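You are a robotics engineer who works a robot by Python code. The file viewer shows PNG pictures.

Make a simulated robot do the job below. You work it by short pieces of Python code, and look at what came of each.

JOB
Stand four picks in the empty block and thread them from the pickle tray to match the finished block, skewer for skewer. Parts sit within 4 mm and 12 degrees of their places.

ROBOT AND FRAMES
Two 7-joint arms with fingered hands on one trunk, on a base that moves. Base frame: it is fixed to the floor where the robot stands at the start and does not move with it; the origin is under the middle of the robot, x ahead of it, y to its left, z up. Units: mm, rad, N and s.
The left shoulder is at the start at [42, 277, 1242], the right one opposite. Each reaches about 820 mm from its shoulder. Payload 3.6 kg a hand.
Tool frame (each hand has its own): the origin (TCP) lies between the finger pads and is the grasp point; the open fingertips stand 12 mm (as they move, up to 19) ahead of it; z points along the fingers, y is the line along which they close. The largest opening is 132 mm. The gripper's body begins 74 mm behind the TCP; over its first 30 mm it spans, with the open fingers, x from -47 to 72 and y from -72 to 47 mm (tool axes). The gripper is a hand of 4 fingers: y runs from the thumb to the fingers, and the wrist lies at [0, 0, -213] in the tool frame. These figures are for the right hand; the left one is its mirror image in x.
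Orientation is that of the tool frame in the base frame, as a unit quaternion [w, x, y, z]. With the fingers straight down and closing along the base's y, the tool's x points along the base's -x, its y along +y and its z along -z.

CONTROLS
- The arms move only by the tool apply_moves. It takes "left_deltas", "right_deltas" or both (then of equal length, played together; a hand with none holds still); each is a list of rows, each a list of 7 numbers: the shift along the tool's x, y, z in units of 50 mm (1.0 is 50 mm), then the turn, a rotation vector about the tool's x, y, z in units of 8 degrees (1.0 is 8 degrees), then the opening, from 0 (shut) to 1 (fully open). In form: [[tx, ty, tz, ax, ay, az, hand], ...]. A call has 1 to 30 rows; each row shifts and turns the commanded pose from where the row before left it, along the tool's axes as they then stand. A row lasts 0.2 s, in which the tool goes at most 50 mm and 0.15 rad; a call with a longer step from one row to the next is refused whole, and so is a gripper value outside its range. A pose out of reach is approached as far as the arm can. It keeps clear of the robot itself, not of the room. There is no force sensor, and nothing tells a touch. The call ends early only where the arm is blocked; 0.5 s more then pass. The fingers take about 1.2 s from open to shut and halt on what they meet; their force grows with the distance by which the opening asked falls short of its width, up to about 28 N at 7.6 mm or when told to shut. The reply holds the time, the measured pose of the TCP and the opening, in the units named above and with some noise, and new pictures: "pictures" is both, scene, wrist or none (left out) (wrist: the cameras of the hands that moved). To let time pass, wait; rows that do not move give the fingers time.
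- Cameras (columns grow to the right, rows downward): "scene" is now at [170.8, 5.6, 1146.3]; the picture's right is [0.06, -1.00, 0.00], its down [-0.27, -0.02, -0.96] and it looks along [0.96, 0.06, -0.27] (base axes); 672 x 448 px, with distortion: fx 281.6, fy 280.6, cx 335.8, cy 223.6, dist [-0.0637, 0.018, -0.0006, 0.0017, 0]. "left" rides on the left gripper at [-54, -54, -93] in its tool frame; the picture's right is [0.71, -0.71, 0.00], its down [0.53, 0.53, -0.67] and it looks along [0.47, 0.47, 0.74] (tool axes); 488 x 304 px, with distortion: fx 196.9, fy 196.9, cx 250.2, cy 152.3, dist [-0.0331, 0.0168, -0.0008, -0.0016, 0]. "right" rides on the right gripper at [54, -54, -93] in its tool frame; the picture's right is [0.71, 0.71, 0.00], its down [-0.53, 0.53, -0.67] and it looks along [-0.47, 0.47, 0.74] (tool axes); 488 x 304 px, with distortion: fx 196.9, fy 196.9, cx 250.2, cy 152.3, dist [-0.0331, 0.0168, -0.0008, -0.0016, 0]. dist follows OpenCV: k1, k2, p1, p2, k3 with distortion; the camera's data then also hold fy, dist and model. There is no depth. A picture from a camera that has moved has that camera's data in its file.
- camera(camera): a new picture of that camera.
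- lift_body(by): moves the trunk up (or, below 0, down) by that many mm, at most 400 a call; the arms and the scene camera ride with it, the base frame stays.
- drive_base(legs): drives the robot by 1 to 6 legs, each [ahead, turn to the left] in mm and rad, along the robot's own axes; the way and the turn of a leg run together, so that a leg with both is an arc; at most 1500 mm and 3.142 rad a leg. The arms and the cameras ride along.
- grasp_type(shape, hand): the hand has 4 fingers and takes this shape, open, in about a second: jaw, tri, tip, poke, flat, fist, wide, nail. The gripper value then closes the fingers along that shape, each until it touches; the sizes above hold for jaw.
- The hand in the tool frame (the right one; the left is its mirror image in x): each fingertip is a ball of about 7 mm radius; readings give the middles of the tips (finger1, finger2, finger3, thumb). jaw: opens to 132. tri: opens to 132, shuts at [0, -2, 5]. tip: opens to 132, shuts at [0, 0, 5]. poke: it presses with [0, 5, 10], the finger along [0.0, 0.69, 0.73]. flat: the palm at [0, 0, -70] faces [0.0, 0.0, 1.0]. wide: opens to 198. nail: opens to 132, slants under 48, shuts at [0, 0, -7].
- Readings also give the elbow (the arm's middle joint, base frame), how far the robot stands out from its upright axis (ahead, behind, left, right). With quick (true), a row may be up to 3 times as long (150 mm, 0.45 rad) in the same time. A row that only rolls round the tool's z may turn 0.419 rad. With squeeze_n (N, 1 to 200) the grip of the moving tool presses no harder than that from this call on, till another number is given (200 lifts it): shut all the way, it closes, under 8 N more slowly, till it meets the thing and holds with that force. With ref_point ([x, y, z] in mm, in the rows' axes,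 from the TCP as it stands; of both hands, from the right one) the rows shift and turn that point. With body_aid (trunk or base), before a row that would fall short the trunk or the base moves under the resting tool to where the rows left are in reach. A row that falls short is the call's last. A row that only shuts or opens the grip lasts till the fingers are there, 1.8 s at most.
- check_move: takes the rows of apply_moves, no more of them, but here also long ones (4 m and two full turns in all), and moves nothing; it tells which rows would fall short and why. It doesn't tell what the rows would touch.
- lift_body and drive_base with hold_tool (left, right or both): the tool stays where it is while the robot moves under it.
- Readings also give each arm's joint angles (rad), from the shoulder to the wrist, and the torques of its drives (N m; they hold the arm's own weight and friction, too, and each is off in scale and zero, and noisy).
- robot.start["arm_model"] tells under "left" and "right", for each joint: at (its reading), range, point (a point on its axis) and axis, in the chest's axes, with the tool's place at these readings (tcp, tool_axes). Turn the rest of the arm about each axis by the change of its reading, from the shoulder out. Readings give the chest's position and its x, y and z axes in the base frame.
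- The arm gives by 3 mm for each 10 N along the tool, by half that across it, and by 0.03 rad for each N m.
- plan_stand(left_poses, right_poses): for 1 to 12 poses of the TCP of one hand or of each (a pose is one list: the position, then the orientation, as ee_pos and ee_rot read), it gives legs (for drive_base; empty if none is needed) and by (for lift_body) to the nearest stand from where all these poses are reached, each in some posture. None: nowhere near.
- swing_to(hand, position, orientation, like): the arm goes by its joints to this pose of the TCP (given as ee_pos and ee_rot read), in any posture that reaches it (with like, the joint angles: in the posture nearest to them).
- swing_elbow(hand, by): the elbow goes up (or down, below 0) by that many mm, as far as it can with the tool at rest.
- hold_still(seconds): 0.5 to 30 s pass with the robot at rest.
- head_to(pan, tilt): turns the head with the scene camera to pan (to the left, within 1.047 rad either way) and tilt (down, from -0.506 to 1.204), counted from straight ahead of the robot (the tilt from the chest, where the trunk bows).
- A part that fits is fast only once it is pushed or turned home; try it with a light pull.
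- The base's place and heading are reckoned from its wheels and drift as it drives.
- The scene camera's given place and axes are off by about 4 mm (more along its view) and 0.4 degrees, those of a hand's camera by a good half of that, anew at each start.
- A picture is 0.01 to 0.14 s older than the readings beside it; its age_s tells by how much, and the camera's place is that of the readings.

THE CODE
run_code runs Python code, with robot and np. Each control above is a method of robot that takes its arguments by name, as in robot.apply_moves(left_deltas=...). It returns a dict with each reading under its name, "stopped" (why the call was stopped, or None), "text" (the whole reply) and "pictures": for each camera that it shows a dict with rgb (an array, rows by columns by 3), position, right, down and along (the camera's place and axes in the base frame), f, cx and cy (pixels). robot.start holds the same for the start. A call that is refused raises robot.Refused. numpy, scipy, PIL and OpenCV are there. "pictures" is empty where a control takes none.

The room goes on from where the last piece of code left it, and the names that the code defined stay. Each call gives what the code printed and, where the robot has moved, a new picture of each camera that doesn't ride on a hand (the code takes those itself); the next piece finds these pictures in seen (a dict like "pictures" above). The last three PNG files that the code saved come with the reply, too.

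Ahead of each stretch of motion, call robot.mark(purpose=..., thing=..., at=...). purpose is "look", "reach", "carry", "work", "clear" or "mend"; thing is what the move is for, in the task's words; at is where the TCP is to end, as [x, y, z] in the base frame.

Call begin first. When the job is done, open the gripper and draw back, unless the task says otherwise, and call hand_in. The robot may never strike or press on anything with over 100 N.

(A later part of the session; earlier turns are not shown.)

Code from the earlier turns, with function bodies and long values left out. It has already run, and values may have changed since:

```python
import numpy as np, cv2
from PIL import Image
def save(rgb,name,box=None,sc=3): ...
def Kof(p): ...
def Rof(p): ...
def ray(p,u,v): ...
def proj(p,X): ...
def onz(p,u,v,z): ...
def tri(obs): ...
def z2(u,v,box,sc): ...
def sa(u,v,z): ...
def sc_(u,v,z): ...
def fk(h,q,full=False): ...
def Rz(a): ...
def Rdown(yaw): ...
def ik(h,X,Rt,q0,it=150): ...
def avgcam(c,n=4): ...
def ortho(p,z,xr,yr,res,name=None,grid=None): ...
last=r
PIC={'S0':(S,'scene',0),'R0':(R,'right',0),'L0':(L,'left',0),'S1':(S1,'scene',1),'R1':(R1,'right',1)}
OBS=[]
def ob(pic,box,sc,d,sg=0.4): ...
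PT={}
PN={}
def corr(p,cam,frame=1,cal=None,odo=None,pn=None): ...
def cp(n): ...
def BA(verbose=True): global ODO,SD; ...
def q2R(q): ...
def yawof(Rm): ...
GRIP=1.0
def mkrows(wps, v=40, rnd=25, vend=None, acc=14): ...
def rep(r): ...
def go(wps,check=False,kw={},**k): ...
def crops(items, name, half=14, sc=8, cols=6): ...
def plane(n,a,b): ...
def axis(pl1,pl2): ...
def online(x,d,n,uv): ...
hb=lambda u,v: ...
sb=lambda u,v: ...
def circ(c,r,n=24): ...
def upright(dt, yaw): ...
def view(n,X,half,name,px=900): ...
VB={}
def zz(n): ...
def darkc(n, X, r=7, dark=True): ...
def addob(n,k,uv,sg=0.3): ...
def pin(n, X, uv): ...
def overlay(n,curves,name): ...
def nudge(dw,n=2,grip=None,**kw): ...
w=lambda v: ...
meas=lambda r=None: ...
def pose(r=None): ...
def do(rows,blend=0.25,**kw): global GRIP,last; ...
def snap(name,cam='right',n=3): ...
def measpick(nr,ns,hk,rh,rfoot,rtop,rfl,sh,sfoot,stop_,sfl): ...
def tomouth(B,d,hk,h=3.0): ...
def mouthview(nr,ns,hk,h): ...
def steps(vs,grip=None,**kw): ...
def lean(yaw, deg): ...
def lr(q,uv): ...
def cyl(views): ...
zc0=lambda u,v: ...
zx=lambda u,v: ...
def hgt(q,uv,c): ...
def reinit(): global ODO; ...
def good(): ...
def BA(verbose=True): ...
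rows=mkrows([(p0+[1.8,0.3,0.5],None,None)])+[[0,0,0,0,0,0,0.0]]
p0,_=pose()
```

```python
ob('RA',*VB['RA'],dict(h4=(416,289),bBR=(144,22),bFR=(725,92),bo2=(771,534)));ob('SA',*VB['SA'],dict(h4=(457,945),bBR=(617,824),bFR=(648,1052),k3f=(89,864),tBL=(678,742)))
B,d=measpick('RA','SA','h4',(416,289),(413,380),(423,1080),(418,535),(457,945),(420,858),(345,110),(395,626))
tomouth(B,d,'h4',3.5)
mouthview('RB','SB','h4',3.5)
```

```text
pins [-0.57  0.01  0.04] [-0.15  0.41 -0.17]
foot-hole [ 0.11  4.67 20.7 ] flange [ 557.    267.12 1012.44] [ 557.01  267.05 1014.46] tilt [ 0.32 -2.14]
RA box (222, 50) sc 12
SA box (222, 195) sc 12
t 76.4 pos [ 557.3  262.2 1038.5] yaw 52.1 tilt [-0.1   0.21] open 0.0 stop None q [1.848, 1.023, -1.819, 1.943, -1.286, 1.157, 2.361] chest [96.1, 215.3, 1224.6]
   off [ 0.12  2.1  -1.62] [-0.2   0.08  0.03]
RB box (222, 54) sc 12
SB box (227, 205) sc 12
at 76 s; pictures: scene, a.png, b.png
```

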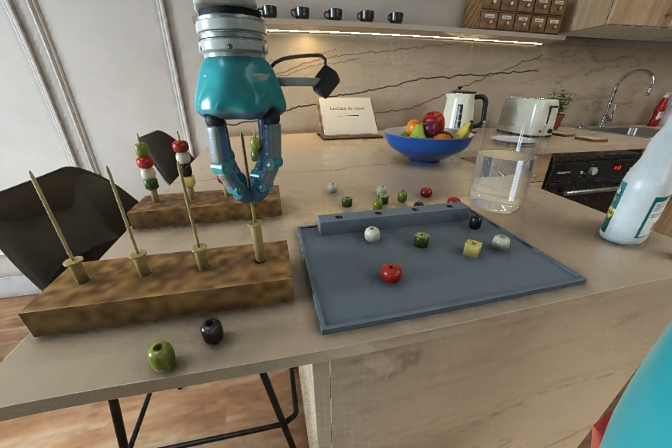

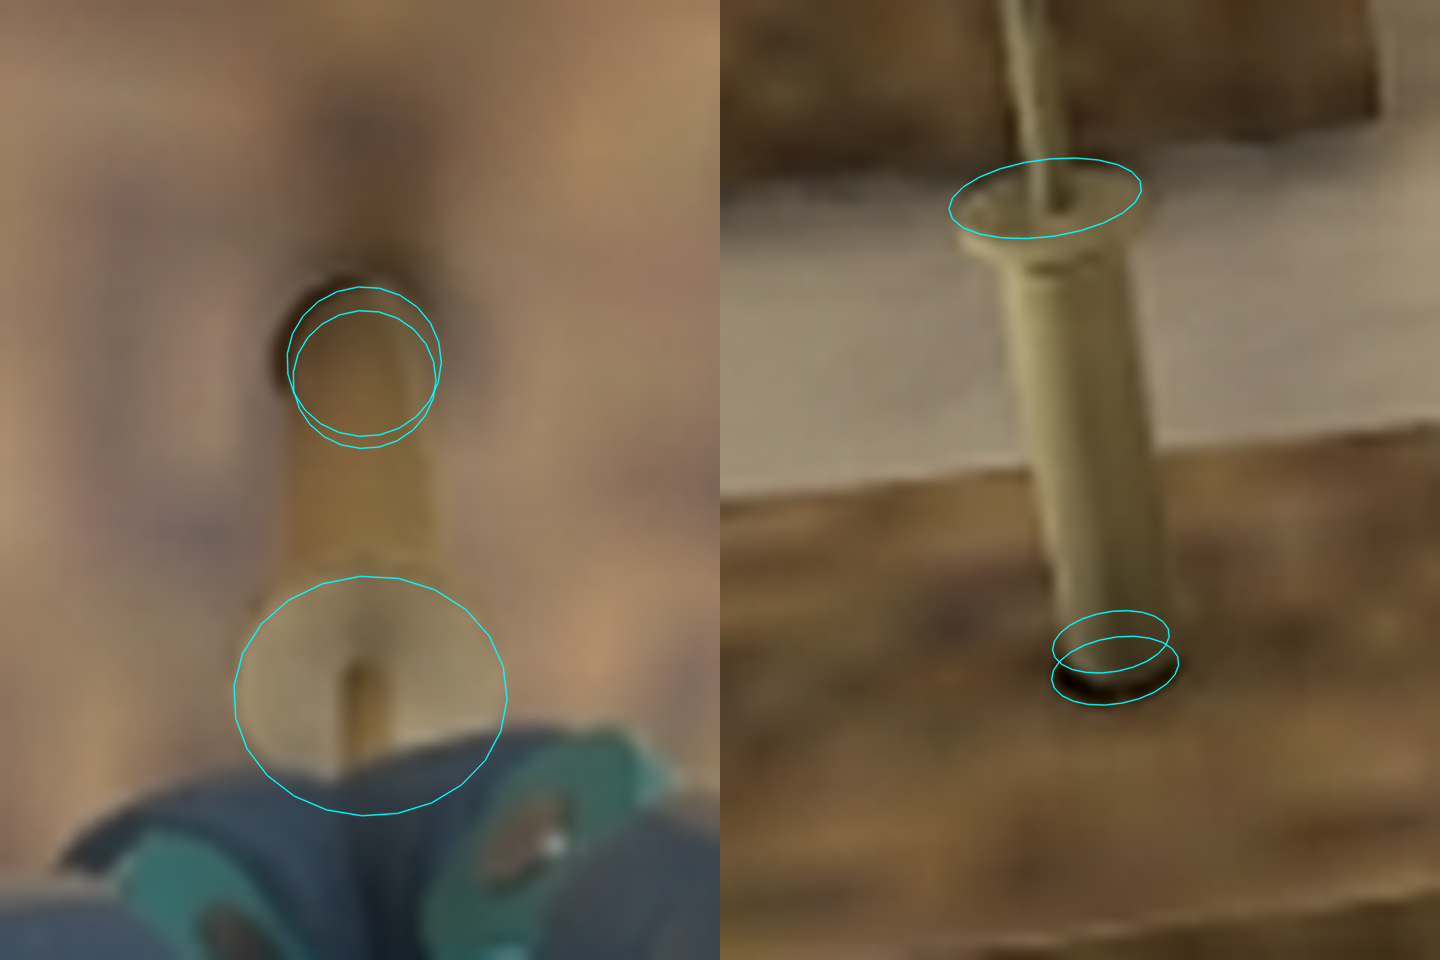

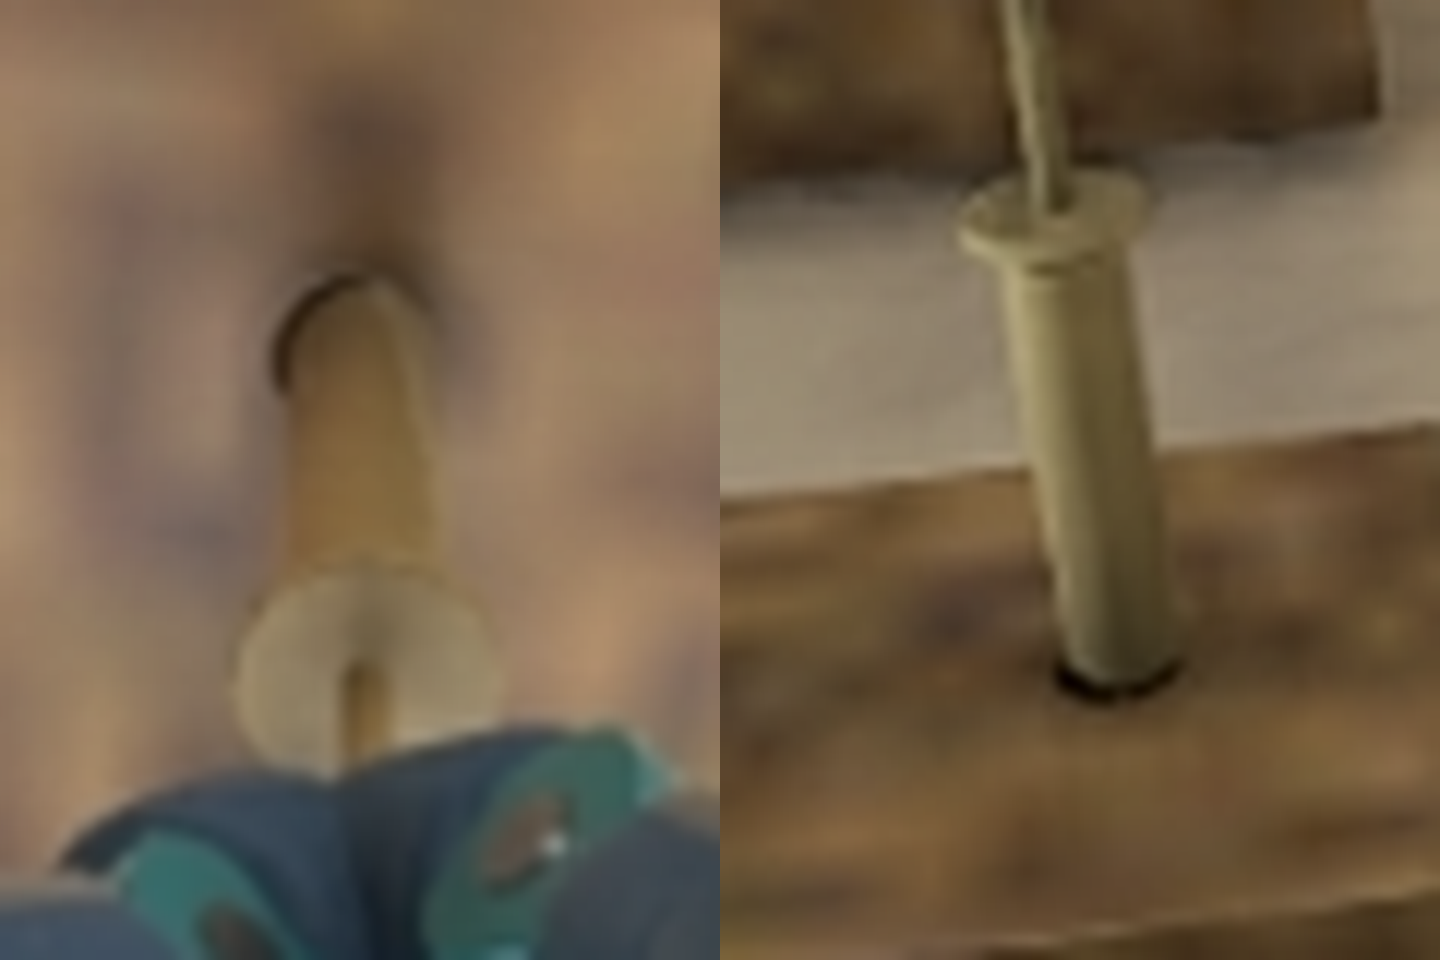

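```python
steps([[0.9,0.7,0],[0,0,-1],[0,0,-1.5],[0,0,-2],[0,0,-2.5],[0,0,-3]])
mouthview('RC','SC','h4',-8)
```

```text
t 78.1 pos [ 557.6  263.2 1028.8] yaw 52.1 tilt [-0.15  0.31] open 0.0 stop None q [1.831, 1.007, -1.824, 1.937, -1.306, 1.14, 2.372] chest [96.2, 215.3, 1224.6]
   off [-0.51  1.87 -0.91] [-0.05  0.11  0.02]
RC box (221, 55) sc 12
SC box (227, 205) sc 12
at 78 s; pictures: scene, a.png, b.png
```

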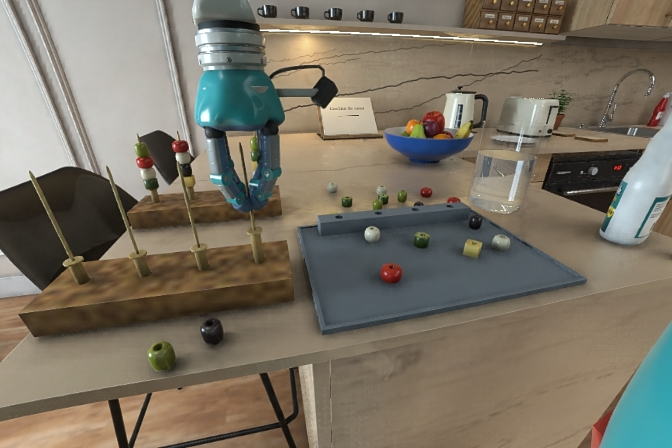

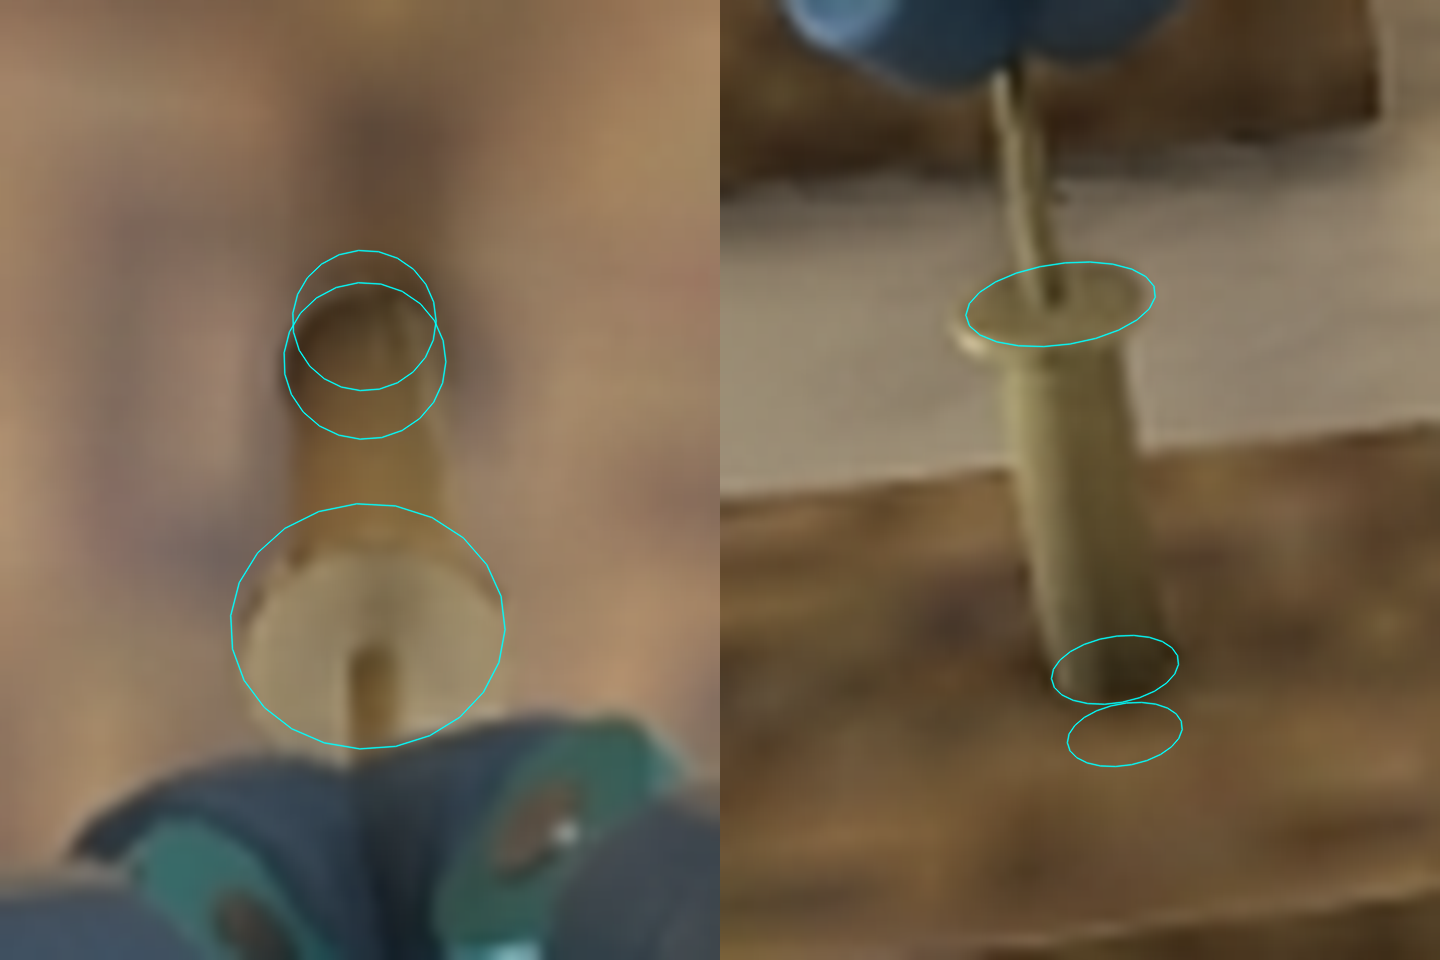

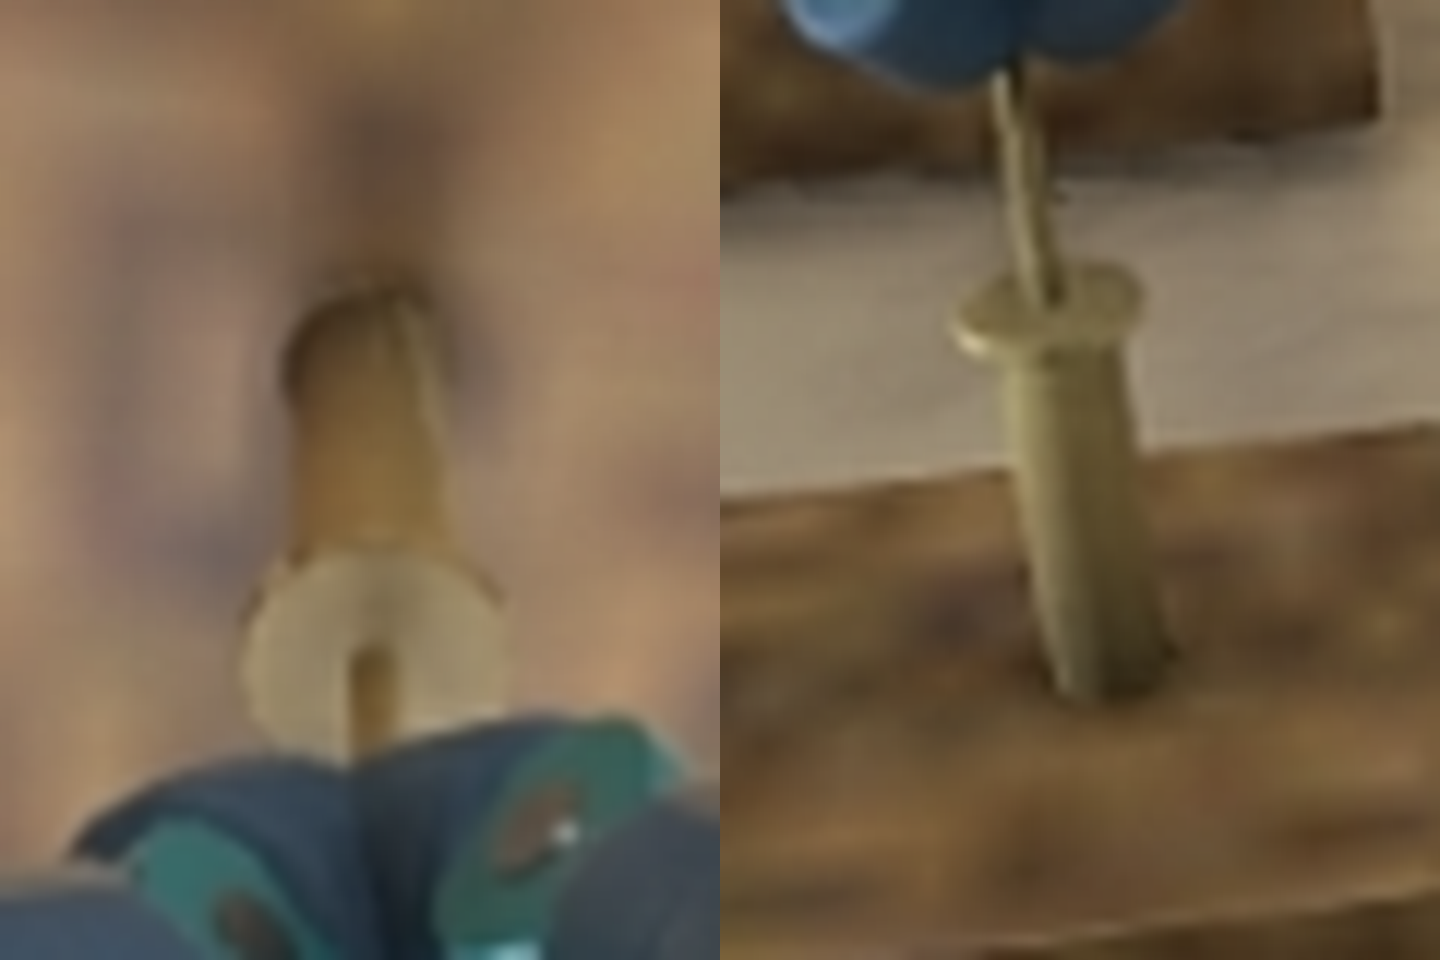

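```python
steps([[0.3,-0.6,-3],[0,-0.4,-4],[0,0,-4],[0,0,-3.5],[0,0,-2]])
robot.mark(purpose='clear',thing='fourth pick',at=[557,262,1100])
do([[0,0,0,0,0,0,30/132]])
snap('RD');snap('SD','scene',6);p0,_=pose()
view('RD',p0+[0,0,-20],(70,100),'a.png',1000);save(PIC['SD'][0]['rgb'],'b.png',(0,120,310,390),5)
save(PIC['SD'][0]['rgb'],'c.png',(310,170,530,300),7)
```

```text
t 79.6 pos [ 558.5  263.2 1012.7] yaw 52.1 tilt [-0.15  0.31] open 0.0 stop None q [1.805, 0.995, -1.838, 1.937, -1.337, 1.114, 2.382] chest [96.0, 215.2, 1224.7]
   off [ 0.22  2.41 -0.29] [-0.03  0.08  0.02]
t 80.9 pos [ 560.2  261.8 1013.5] yaw 52.1 tilt [-0.15  0.31] open 29.8 stop None q [1.803, 0.997, -1.838, 1.937, -1.337, 1.114, 2.382] chest [96.2, 215.3, 1224.6]
   off [1.86 0.4  0.59] [-0.03  0.06  0.01]
RD box (180, 25) sc 5
at 81 s; pictures: scene, a.png, b.png, c.png
```

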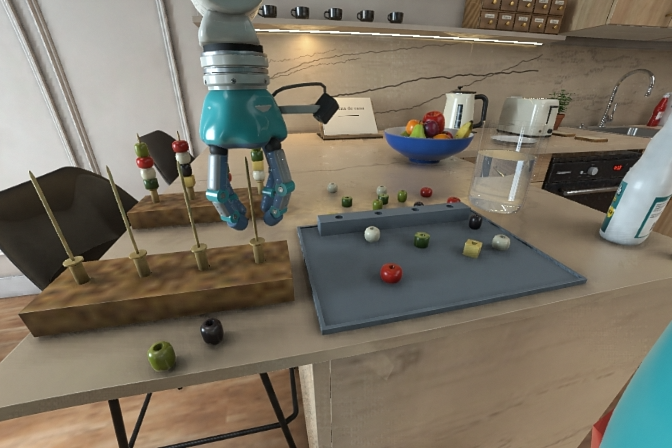

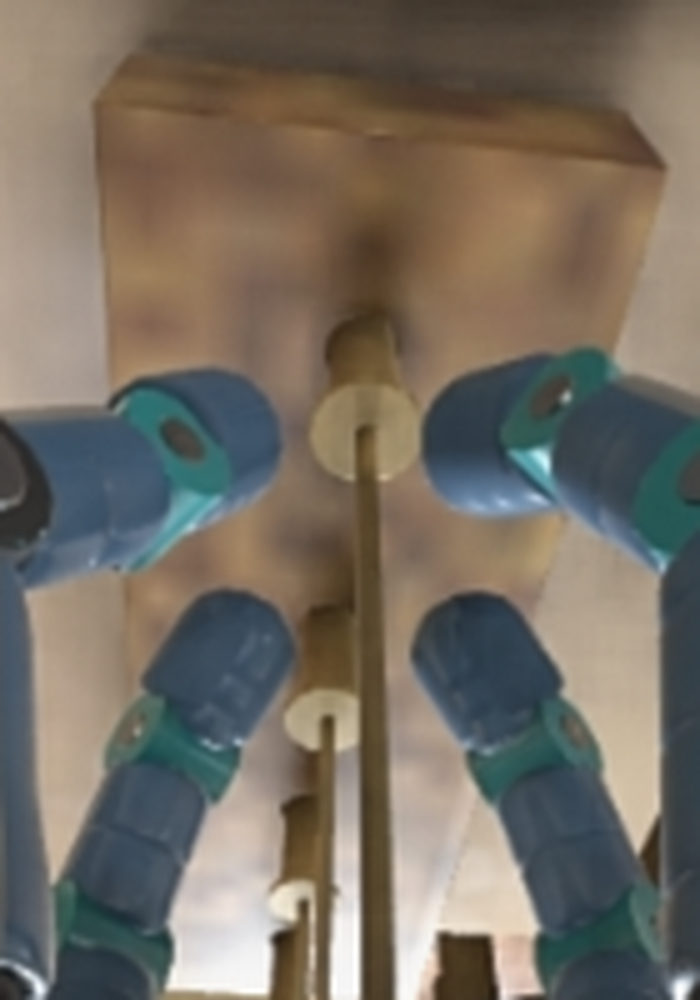

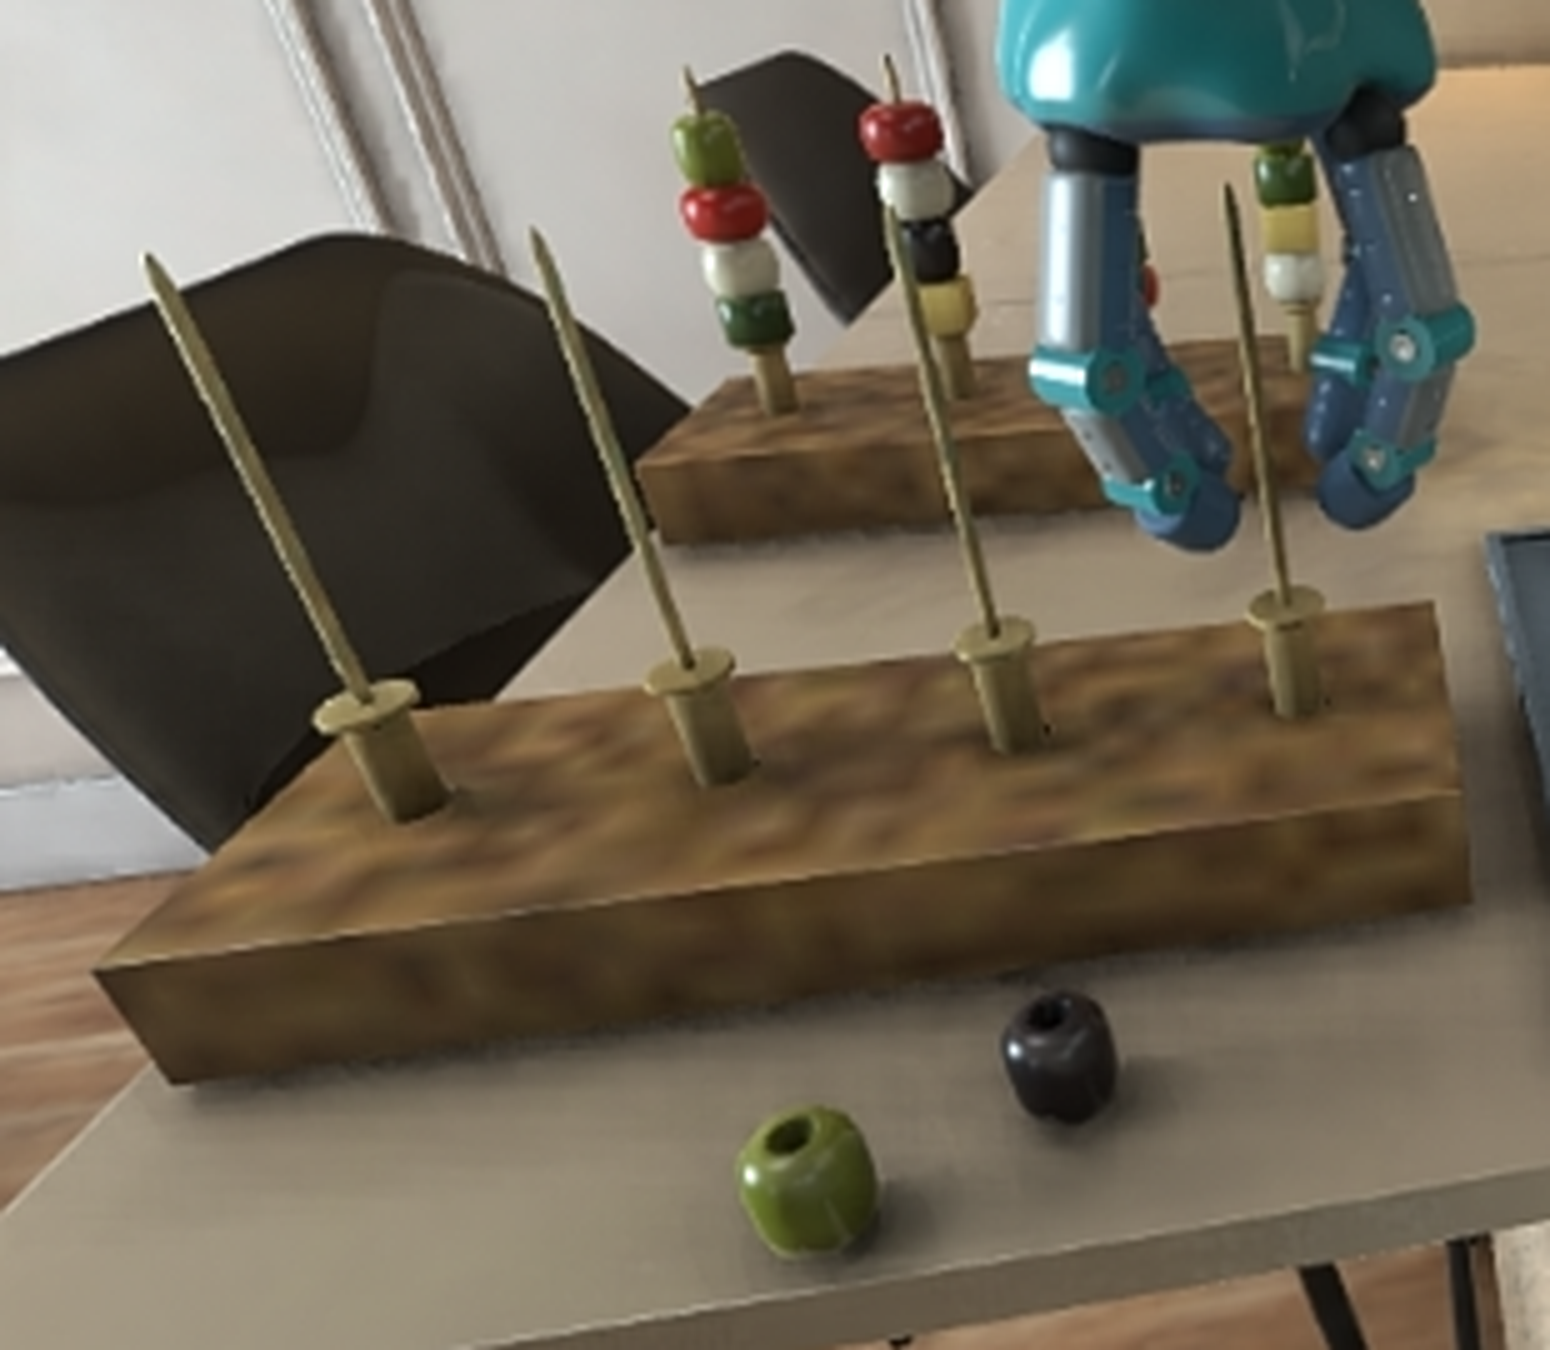

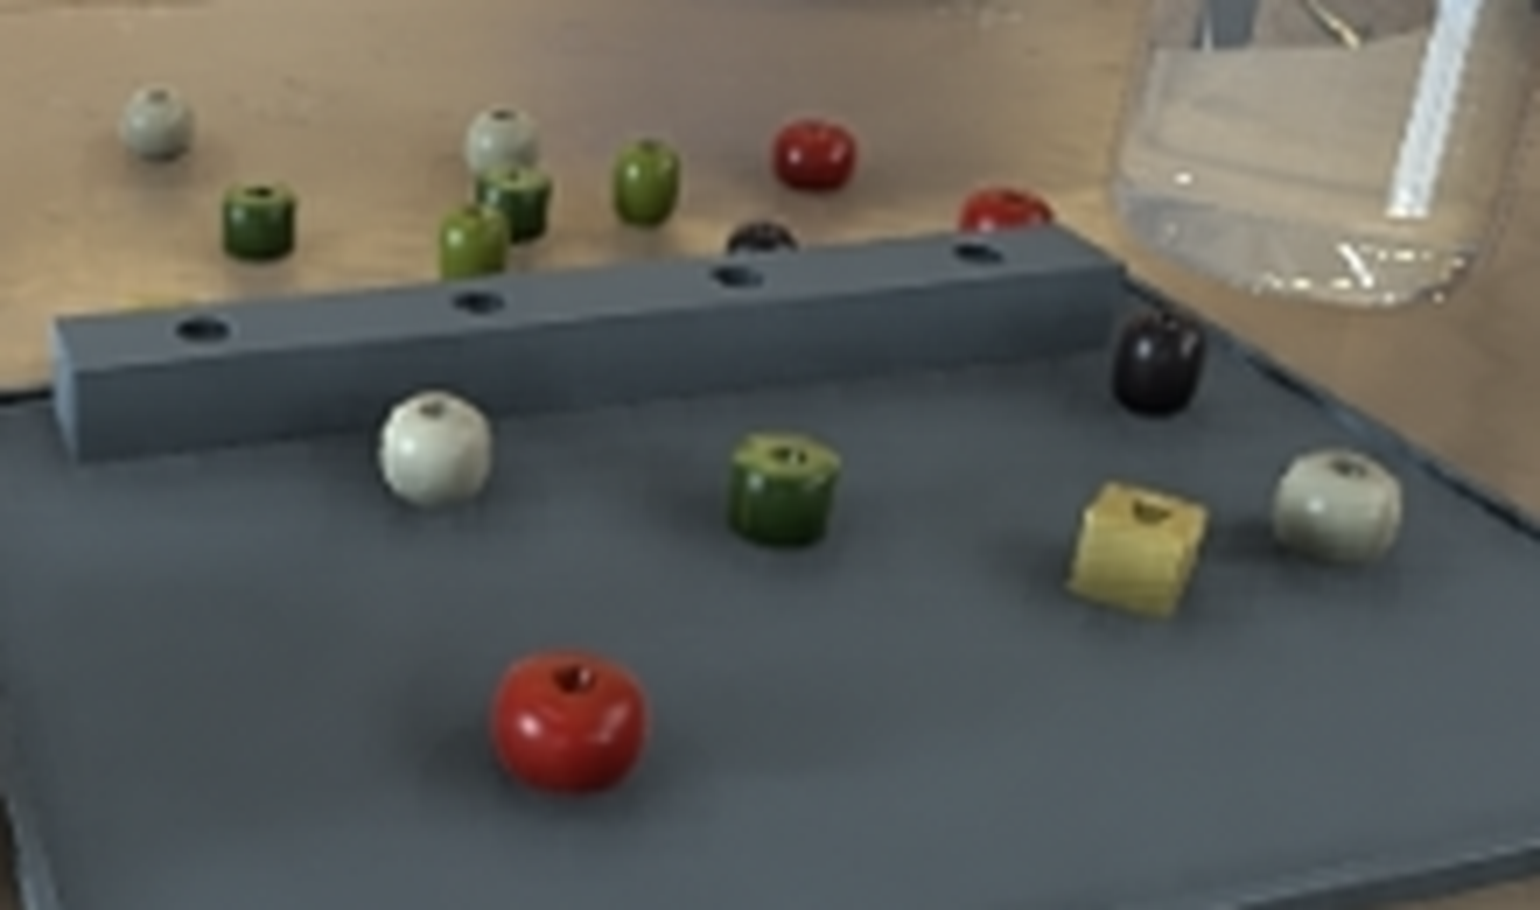

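```python
ob('RD',*VB['RD'],dict(k4f=(366,432),bBR=(93,103),bFR=(667,167),k3f=(326,718)))
ob('SD',(0,120),5,dict(k1f=(365,700),k2f=(689,667),k3f=(994,636),k4f=(1285,602),k1t=(146,253),k2t=(533,229),k3t=(890,203),k4t=(1227,182),bFL=(92,971),bFR=(1459,789),bBR=(1434,601),go1=(787,1137),bo2=(1051,1014),fFL=(636,465),tBL=(1484,534)))
ob('SD',(310,170),7,dict(on3=(157,96),on4=(501,115),gh2=(259,192),gh3=(516,174),go2=(474,209),go3=(650,144),tom2=(815,124),tom3=(1008,193),bo3=(763,226),r1=(203,329),on1=(433,408),gh1=(788,455),ch1=(1150,511),on2=(1348,467),tom1=(574,679),bo1=(1165,317),rFL=(76,373),rBL=(53,319),rFR=(1125,268),rBR=(1055,227)),0.5)
PN.pop('RA',None);PN.pop('SA',None)
BA()
for k in sorted(PT):
    if k[0] in 'gotckhr' or k[:2] in('bo','bF','bB'):print(k,PT[k],SD[k])
q=cp('SD');a=lambda u,v:z2(u,v,(0,120),5);c=lambda u,v:z2(u,v,(310,170),7)
print('counter',hgt(q,a(175,1083),PT['bFL']),hgt(q,a(1470,903),PT['bFR']),'tray',hgt(q,c(80,462),PT['rFL']))
def wid(l,r,X):
    o,d1=ray(q,*l);o,d2=ray(q,*r);return np.linalg.norm(X-o)*np.arccos(d1@d2)
print('tom',wid(c(492,720),c(649,720),PT['tom1']),'on',wid(c(380,450),c(492,450),PT['on1']),'gh',wid(c(728,495),c(837,495),PT['gh1']),'bo',wid(c(1114,360),c(1204,360),PT['bo1']),'go',wid(a(738,1190),a(880,1180),PT['go1c']))
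for i in(1,2,3,4):print(i,hgt(q,a(*{1:(146,253),2:(533,229),3:(890,203),4:(1227,182)}[i]),PT['k%df'%i]))
q1=cp('S1')
for i,vs in {1:(345,290,240,185,112),2:(334,280,220,160,101),3:(318,266,222,168,101),4:(305,253,205,152,85)}.items():
    X=PT['ft%d'%i];u=proj(q1,X)
    print(i,[round(min(np.arange(940,1080,.2),key=lambda z:abs(proj(q1,[X[0]-5,X[1]-2,z])[1]-z2(0,v,(0,120),5)[1])),1) for v in vs])
```

```text
cost 109.5193021260001 n 427
scene [-0.28 -3.48  2.44] [ 0.3  -0.1  -0.31] sd [0.85 1.74 0.82] [0.11 0.09 0.07]
right [ 1.1  -1.51 -0.47] [ 0.15 -0.05  0.05] sd [0.81 1.24 1.49] [0.09 0.1  0.08]
left [1.48 0.19 0.05] [ 0.04 -0.05 -0.15] sd [1.5  1.54 1.98] [0.18 0.17 0.18]
odo [ 4.19 -2.61] -0.750221462403637
big [('R1', 'bBL', [0.8, 0.4]), ('S0', 'bFR', [-1.2, 0.5])]
bBL [597.59 497.46 941.4 ] [0.88 0.89 1.8 ]
bBR [601.87 229.   941.09] [0.78 0.78 1.79]
bFL [507.64 495.54 941.21] [0.88 0.96 1.8 ]
bFR [512.68 227.5  941.41] [0.67 0.74 1.78]
bo1 [630.47 -95.92 934.37] [0.85 0.89 2.02]
bo1c [629.77 -95.28 922.51] [0.85 0.85 1.86]
bo2 [473.21 311.28 929.12] [0.78 0.75 1.85]
bo2c [472.81 311.58 917.81] [1.17 0.96 2.03]
bo3 [717.46 -31.   930.62] [0.91 0.93 2.09]
ch1 [556.15 -37.12 928.73] [0.76 0.79 1.8 ]
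ch2 [712.71 141.16 923.03] [0.88 1.07 2.46]
gh1 [596.8   24.34 928.25] [0.78 0.8  1.81]
gh2 [790.32  94.91 923.97] [0.92 0.9  1.89]
gh3 [789.17  15.14 923.28] [1.03 0.94 1.99]
go1 [451.13 352.37 929.16] [0.71 0.72 1.79]
go1c [450.08 351.72 918.42] [1.1  1.05 2.03]
go2 [748.64  42.16 929.68] [0.95 0.9  1.97]
go3 [787.81 -29.21 930.47] [1.2  0.98 2.19]
go3c [788.24 -29.   917.94] [2.59 1.38 2.11]
h1 [553.5  462.16 941.34] [0.78 0.8  1.78]
h2 [554.27 396.04 941.42] [0.76 0.75 1.78]
h3 [555.26 330.12 941.33] [0.75 0.74 1.78]
h4 [556.33 264.13 941.26] [0.71 0.74 1.78]
k1f [552.88 461.71 969.86] [0.87 0.81 1.84]
k2f [553.78 395.42 969.99] [0.88 0.77 1.79]
k3f [555.14 329.86 969.63] [0.78 0.77 1.79]
k4f [555.97 263.8  970.06] [0.78 0.82 1.84]
on1 [628.35  94.46 931.4 ] [0.76 0.79 1.81]
on2 [559.54 -89.02 931.22] [0.81 0.81 1.82]
on3 [880.91 107.76 926.33] [1.24 1.05 2.04]
on3c [881.11 107.46 916.67] [1.32 1.04 2.1 ]
on4 [835.26   0.74 926.74] [1.15 0.99 1.99]
r1 [674.21 137.72 935.18] [0.9  0.88 1.89]
rBL [688.   172.39 934.9 ] [0.84 0.83 1.83]
rBR [ 692.79 -106.43  933.36] [0.96 0.92 2.09]
rFL [658.54 171.85 934.9 ] [0.83 0.81 1.82]
rFR [ 663.02 -106.71  934.28] [0.88 0.87 1.9 ]
tBL [697.91 207.94 912.49] [0.89 0.84 1.85]
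tBR [ 702.77 -140.92  911.81] [1.05 0.92 2.26]
tFL [458.17 202.93 913.71] [0.68 0.81 1.82]
tFR [ 462.48 -144.25  914.48] [1.28 0.96 2.08]
tom1 [524.85 103.33 929.37] [0.68 0.75 1.79]
tom2 [806.62 -96.71 925.24] [1.57 1.03 2.25]
tom2c [807.19 -97.53 915.44] [1.22 0.99 1.98]
tom3 [ 737.31 -123.13  924.99] [1.19 0.95 2.23]
tom3c [ 737.47 -123.64  915.63] [1.3  0.97 2.34]
counter [507.94 495.25 909.89] [512.68 227.91 908.63] tray [658.43 171.12 910.88]
tom 27.583363908226037 on 25.00166296072477 gh 23.05102056000334 bo 20.365692545090095 go 22.61745261242075
1 [ 552.96  461.6  1069.52]
2 [ 553.9   395.2  1069.31]
3 [ 555.32  329.31 1069.56]
4 [ 556.01  263.42 1069.5 ]
1 [np.float64(968.6), np.float64(989.8), np.float64(1008.4), np.float64(1028.2), np.float64(1053.8)]
2 [np.float64(967.6), np.float64(988.6), np.float64(1011.2), np.float64(1033.0), np.float64(1053.8)]
3 [np.float64(968.6), np.float64(989.2), np.float64(1006.0), np.float64(1026.2), np.float64(1050.2)]
4 [np.float64(968.4), np.float64(989.2), np.float64(1008.0), np.float64(1028.0), np.float64(1052.4)]
at 81 s; pictures: none, as the robot has not moved
```

```python
KT={i:np.r_[PT['k%df'%i][:2],1069.5] for i in(1,2,3,4)}
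DIM={'gh':(23,18),'tom':(27.5,19.5),'on':(25,21),'go':(20.5,24),'bo':(20.5,24),'ch':(20,19.5)}
kind=lambda k:k.rstrip('0123456789')
p0,_=pose();X=PT['gh1']
robot.mark(purpose='reach',thing='gherkin slice',at=[597,24,925])
go([((p0[0]-1,p0[1]+1,1108),52,30,25),((575,150,1100),55,38,40),((X[0],X[1],985),60,38,40),((X[0],X[1],925.5),60,38,18)],rnd=22)
snap('Rg1');snap('Sg1','scene');p0,_=pose();print(last['right_fingertips'])
def pair(nr,ns,X,hr=(50,60),hs=(30,36),name='a.png',curves=None):
    ims=[]
    for n,h in((nr,hr),(ns,hs)):
        view(n,X,h,name,840)
        if curves is not None:overlay(n,curves,name)
        im=np.array(Image.open(name));ims.append(np.pad(im,((0,840-im.shape[0]),(0,700-im.shape[1] if im.shape[1]<700 else 0),(0,0))))
    Image.fromarray(np.hstack(ims)).save(name)
pair('Rg1','Sg1',p0,curves=[circ([p0[0],p0[1],X[2]],3.5)])
```

```text
t 84.5 pos [597.9  24.6 927.8] yaw 59.9 tilt [0.24 0.27] open 38.7 stop None q [1.538, 1.616, -2.03, 2.14, -1.639, 0.93, 1.848] chest [94.5, 214.5, 1223.2]
   off [1.1  0.26 2.3 ] [ 0.27 -0.24 -0.1 ]
[[25.2, -0.1, 4.8], [-0.6, 25.3, 5.2], [-25.1, -0.3, 5.4], [-0.1, -25.8, 4.7]]
Rg1 box (201, 83) sc 7
Sg1 box (391, 200) sc 11
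at 85 s; pictures: scene, a.png
```

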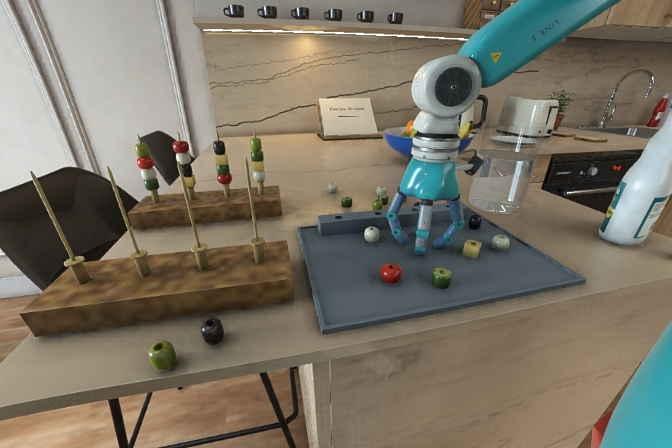

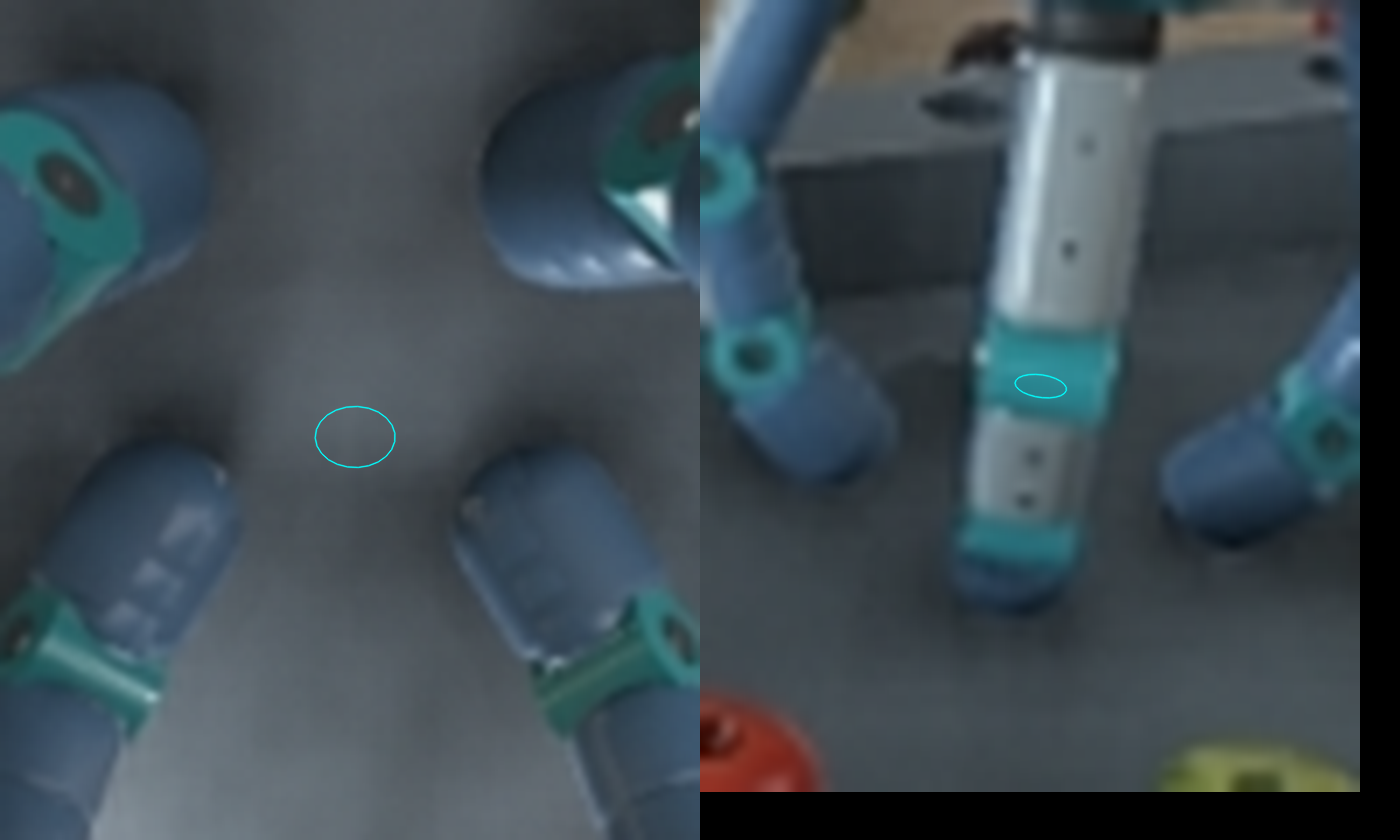

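```python
save(PIC['Sg1'][0]['rgb'],'a.png',(350,190,530,320),8);save(PIC['Rg1'][0]['rgb'],'b.png',None,3)
uv=darkc('Sg1',(441.5,272.5),4);print(uv,onz(cp('Sg1'),*uv,928.4))
```

```text
(np.float64(441.09138187221396), np.float64(271.4234769687964)) [502.89  46.6  928.4 ]
at 85 s; pictures: a.png, b.png
```

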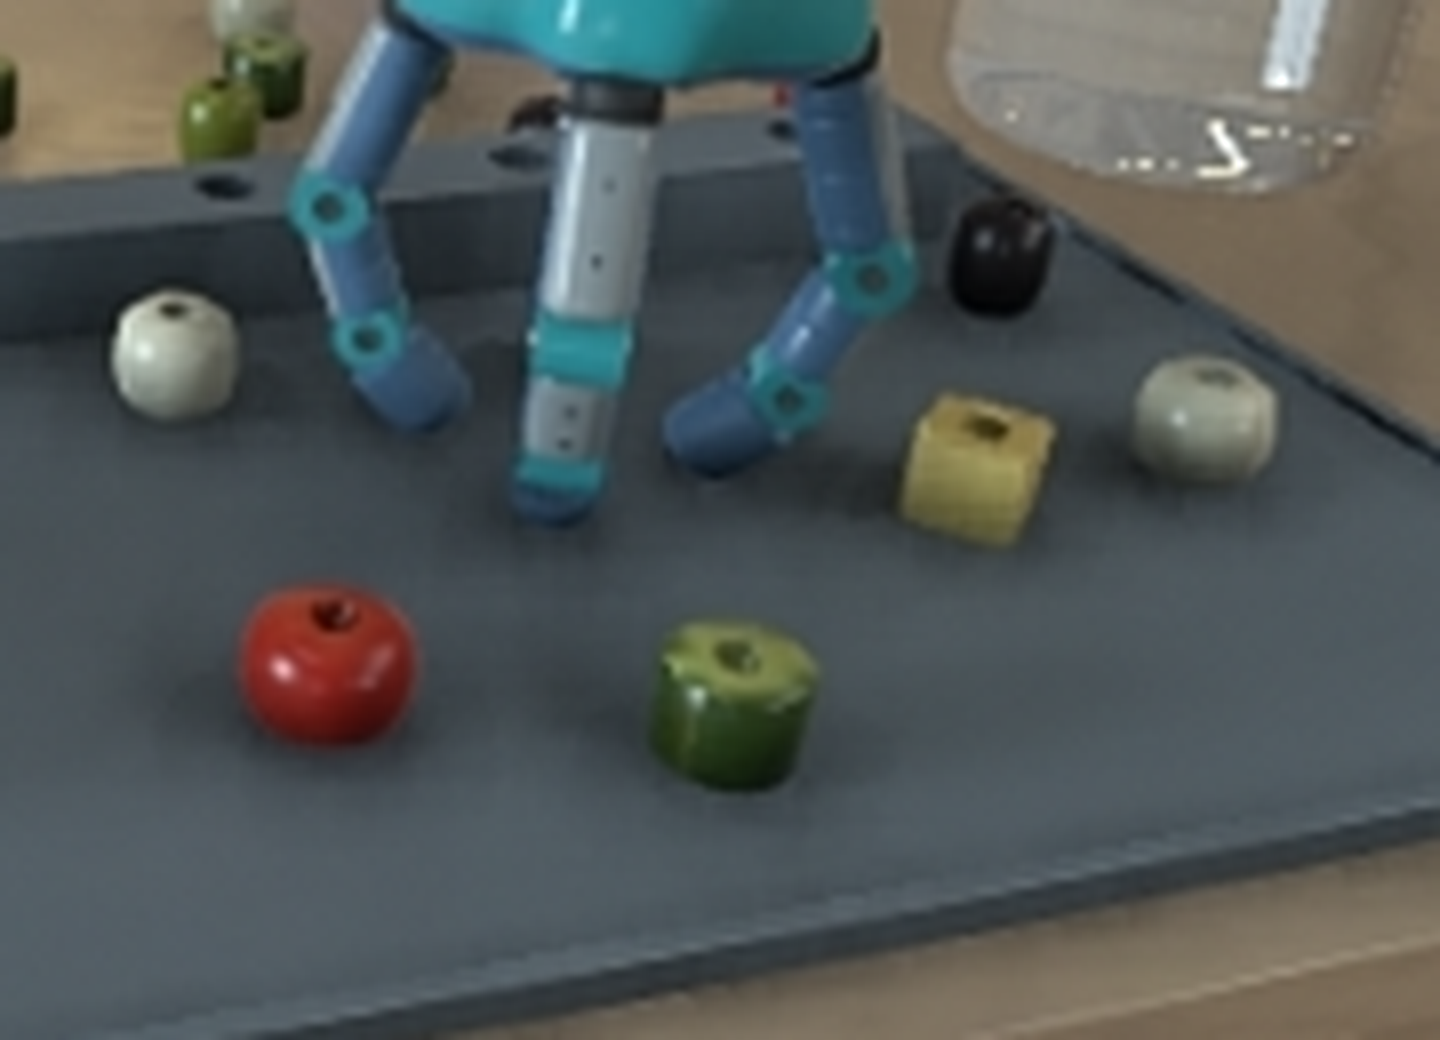

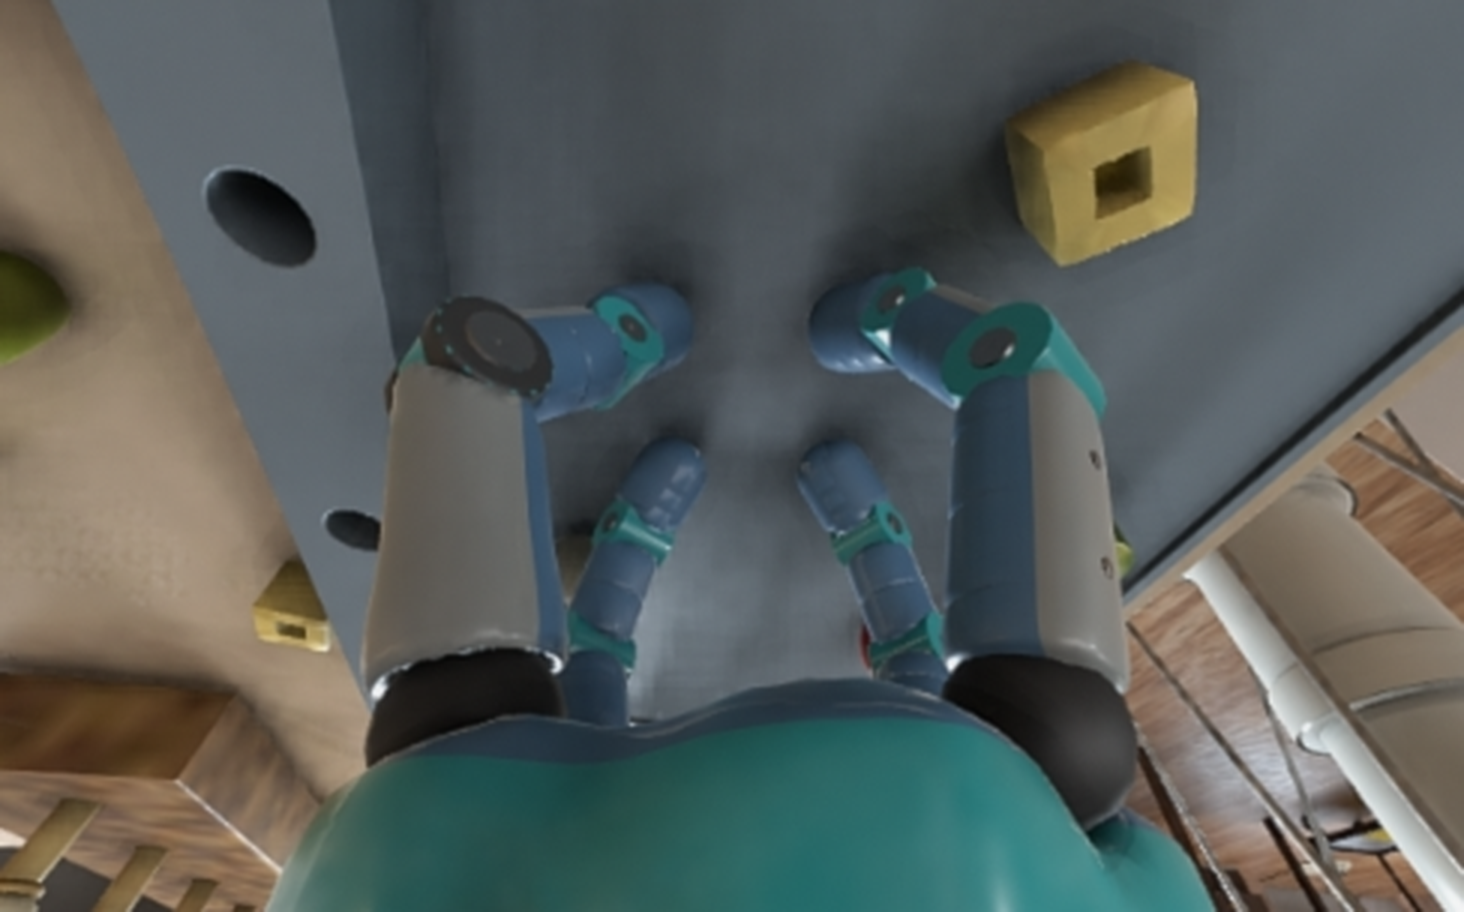

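```python
OBS[:]=[o for o in OBS if o[1]!='gh1']
X=onz(cp('Sg1'),*z2(737,657,(350,190),8),928.4);print(X);PT['gh1']=X
p0,_=pose()
wp=[((p0[0],p0[1],965),60,38,16),((X[0],X[1],960),45,40,22)]
rows=mkrows(wp,rnd=15);c=robot.check_move(right_deltas=rows+[[0,0,0.7,0,0,0,GRIP]]);print(c['text'])
robot.mark(purpose='mend',thing='gherkin slice',at=[503,45,925])
do(rows)
snap('Rg1');snap('Sg1','scene');p0,_=pose();print(last['right_fingertips'])
pair('Rg1','Sg1',X,curves=[circ([p0[0],p0[1],X[2]],3.5)])
```

```text
[502.22  46.17 928.4 ]
every row is in reach
right fingertips at the last pose, as now bent (base frame): [[485.0, 28.0, 919.0], [485.0, 64.0, 919.0], [520.0, 63.0, 919.0], [521.0, 27.0, 919.0]]
t 86.7 pos [502.2  46.6 960.6] yaw 45.0 tilt [ 0.15 -0.06] open 39.5 stop None q [1.623, 1.663, -2.026, 2.51, -1.784, 1.047, 2.475] chest [95.1, 214.8, 1221.6]
   off [-0.02  0.43  0.6 ] [-0.06 -0.15  0.03]
[[26.3, 0.0, 4.5], [0.2, 26.1, 6.1], [-25.8, 0.0, 5.9], [-0.3, -26.7, 5.1]]
Rg1 box (199, 54) sc 7
Sg1 box (412, 235) sc 11
at 87 s; pictures: scene, a.png
```

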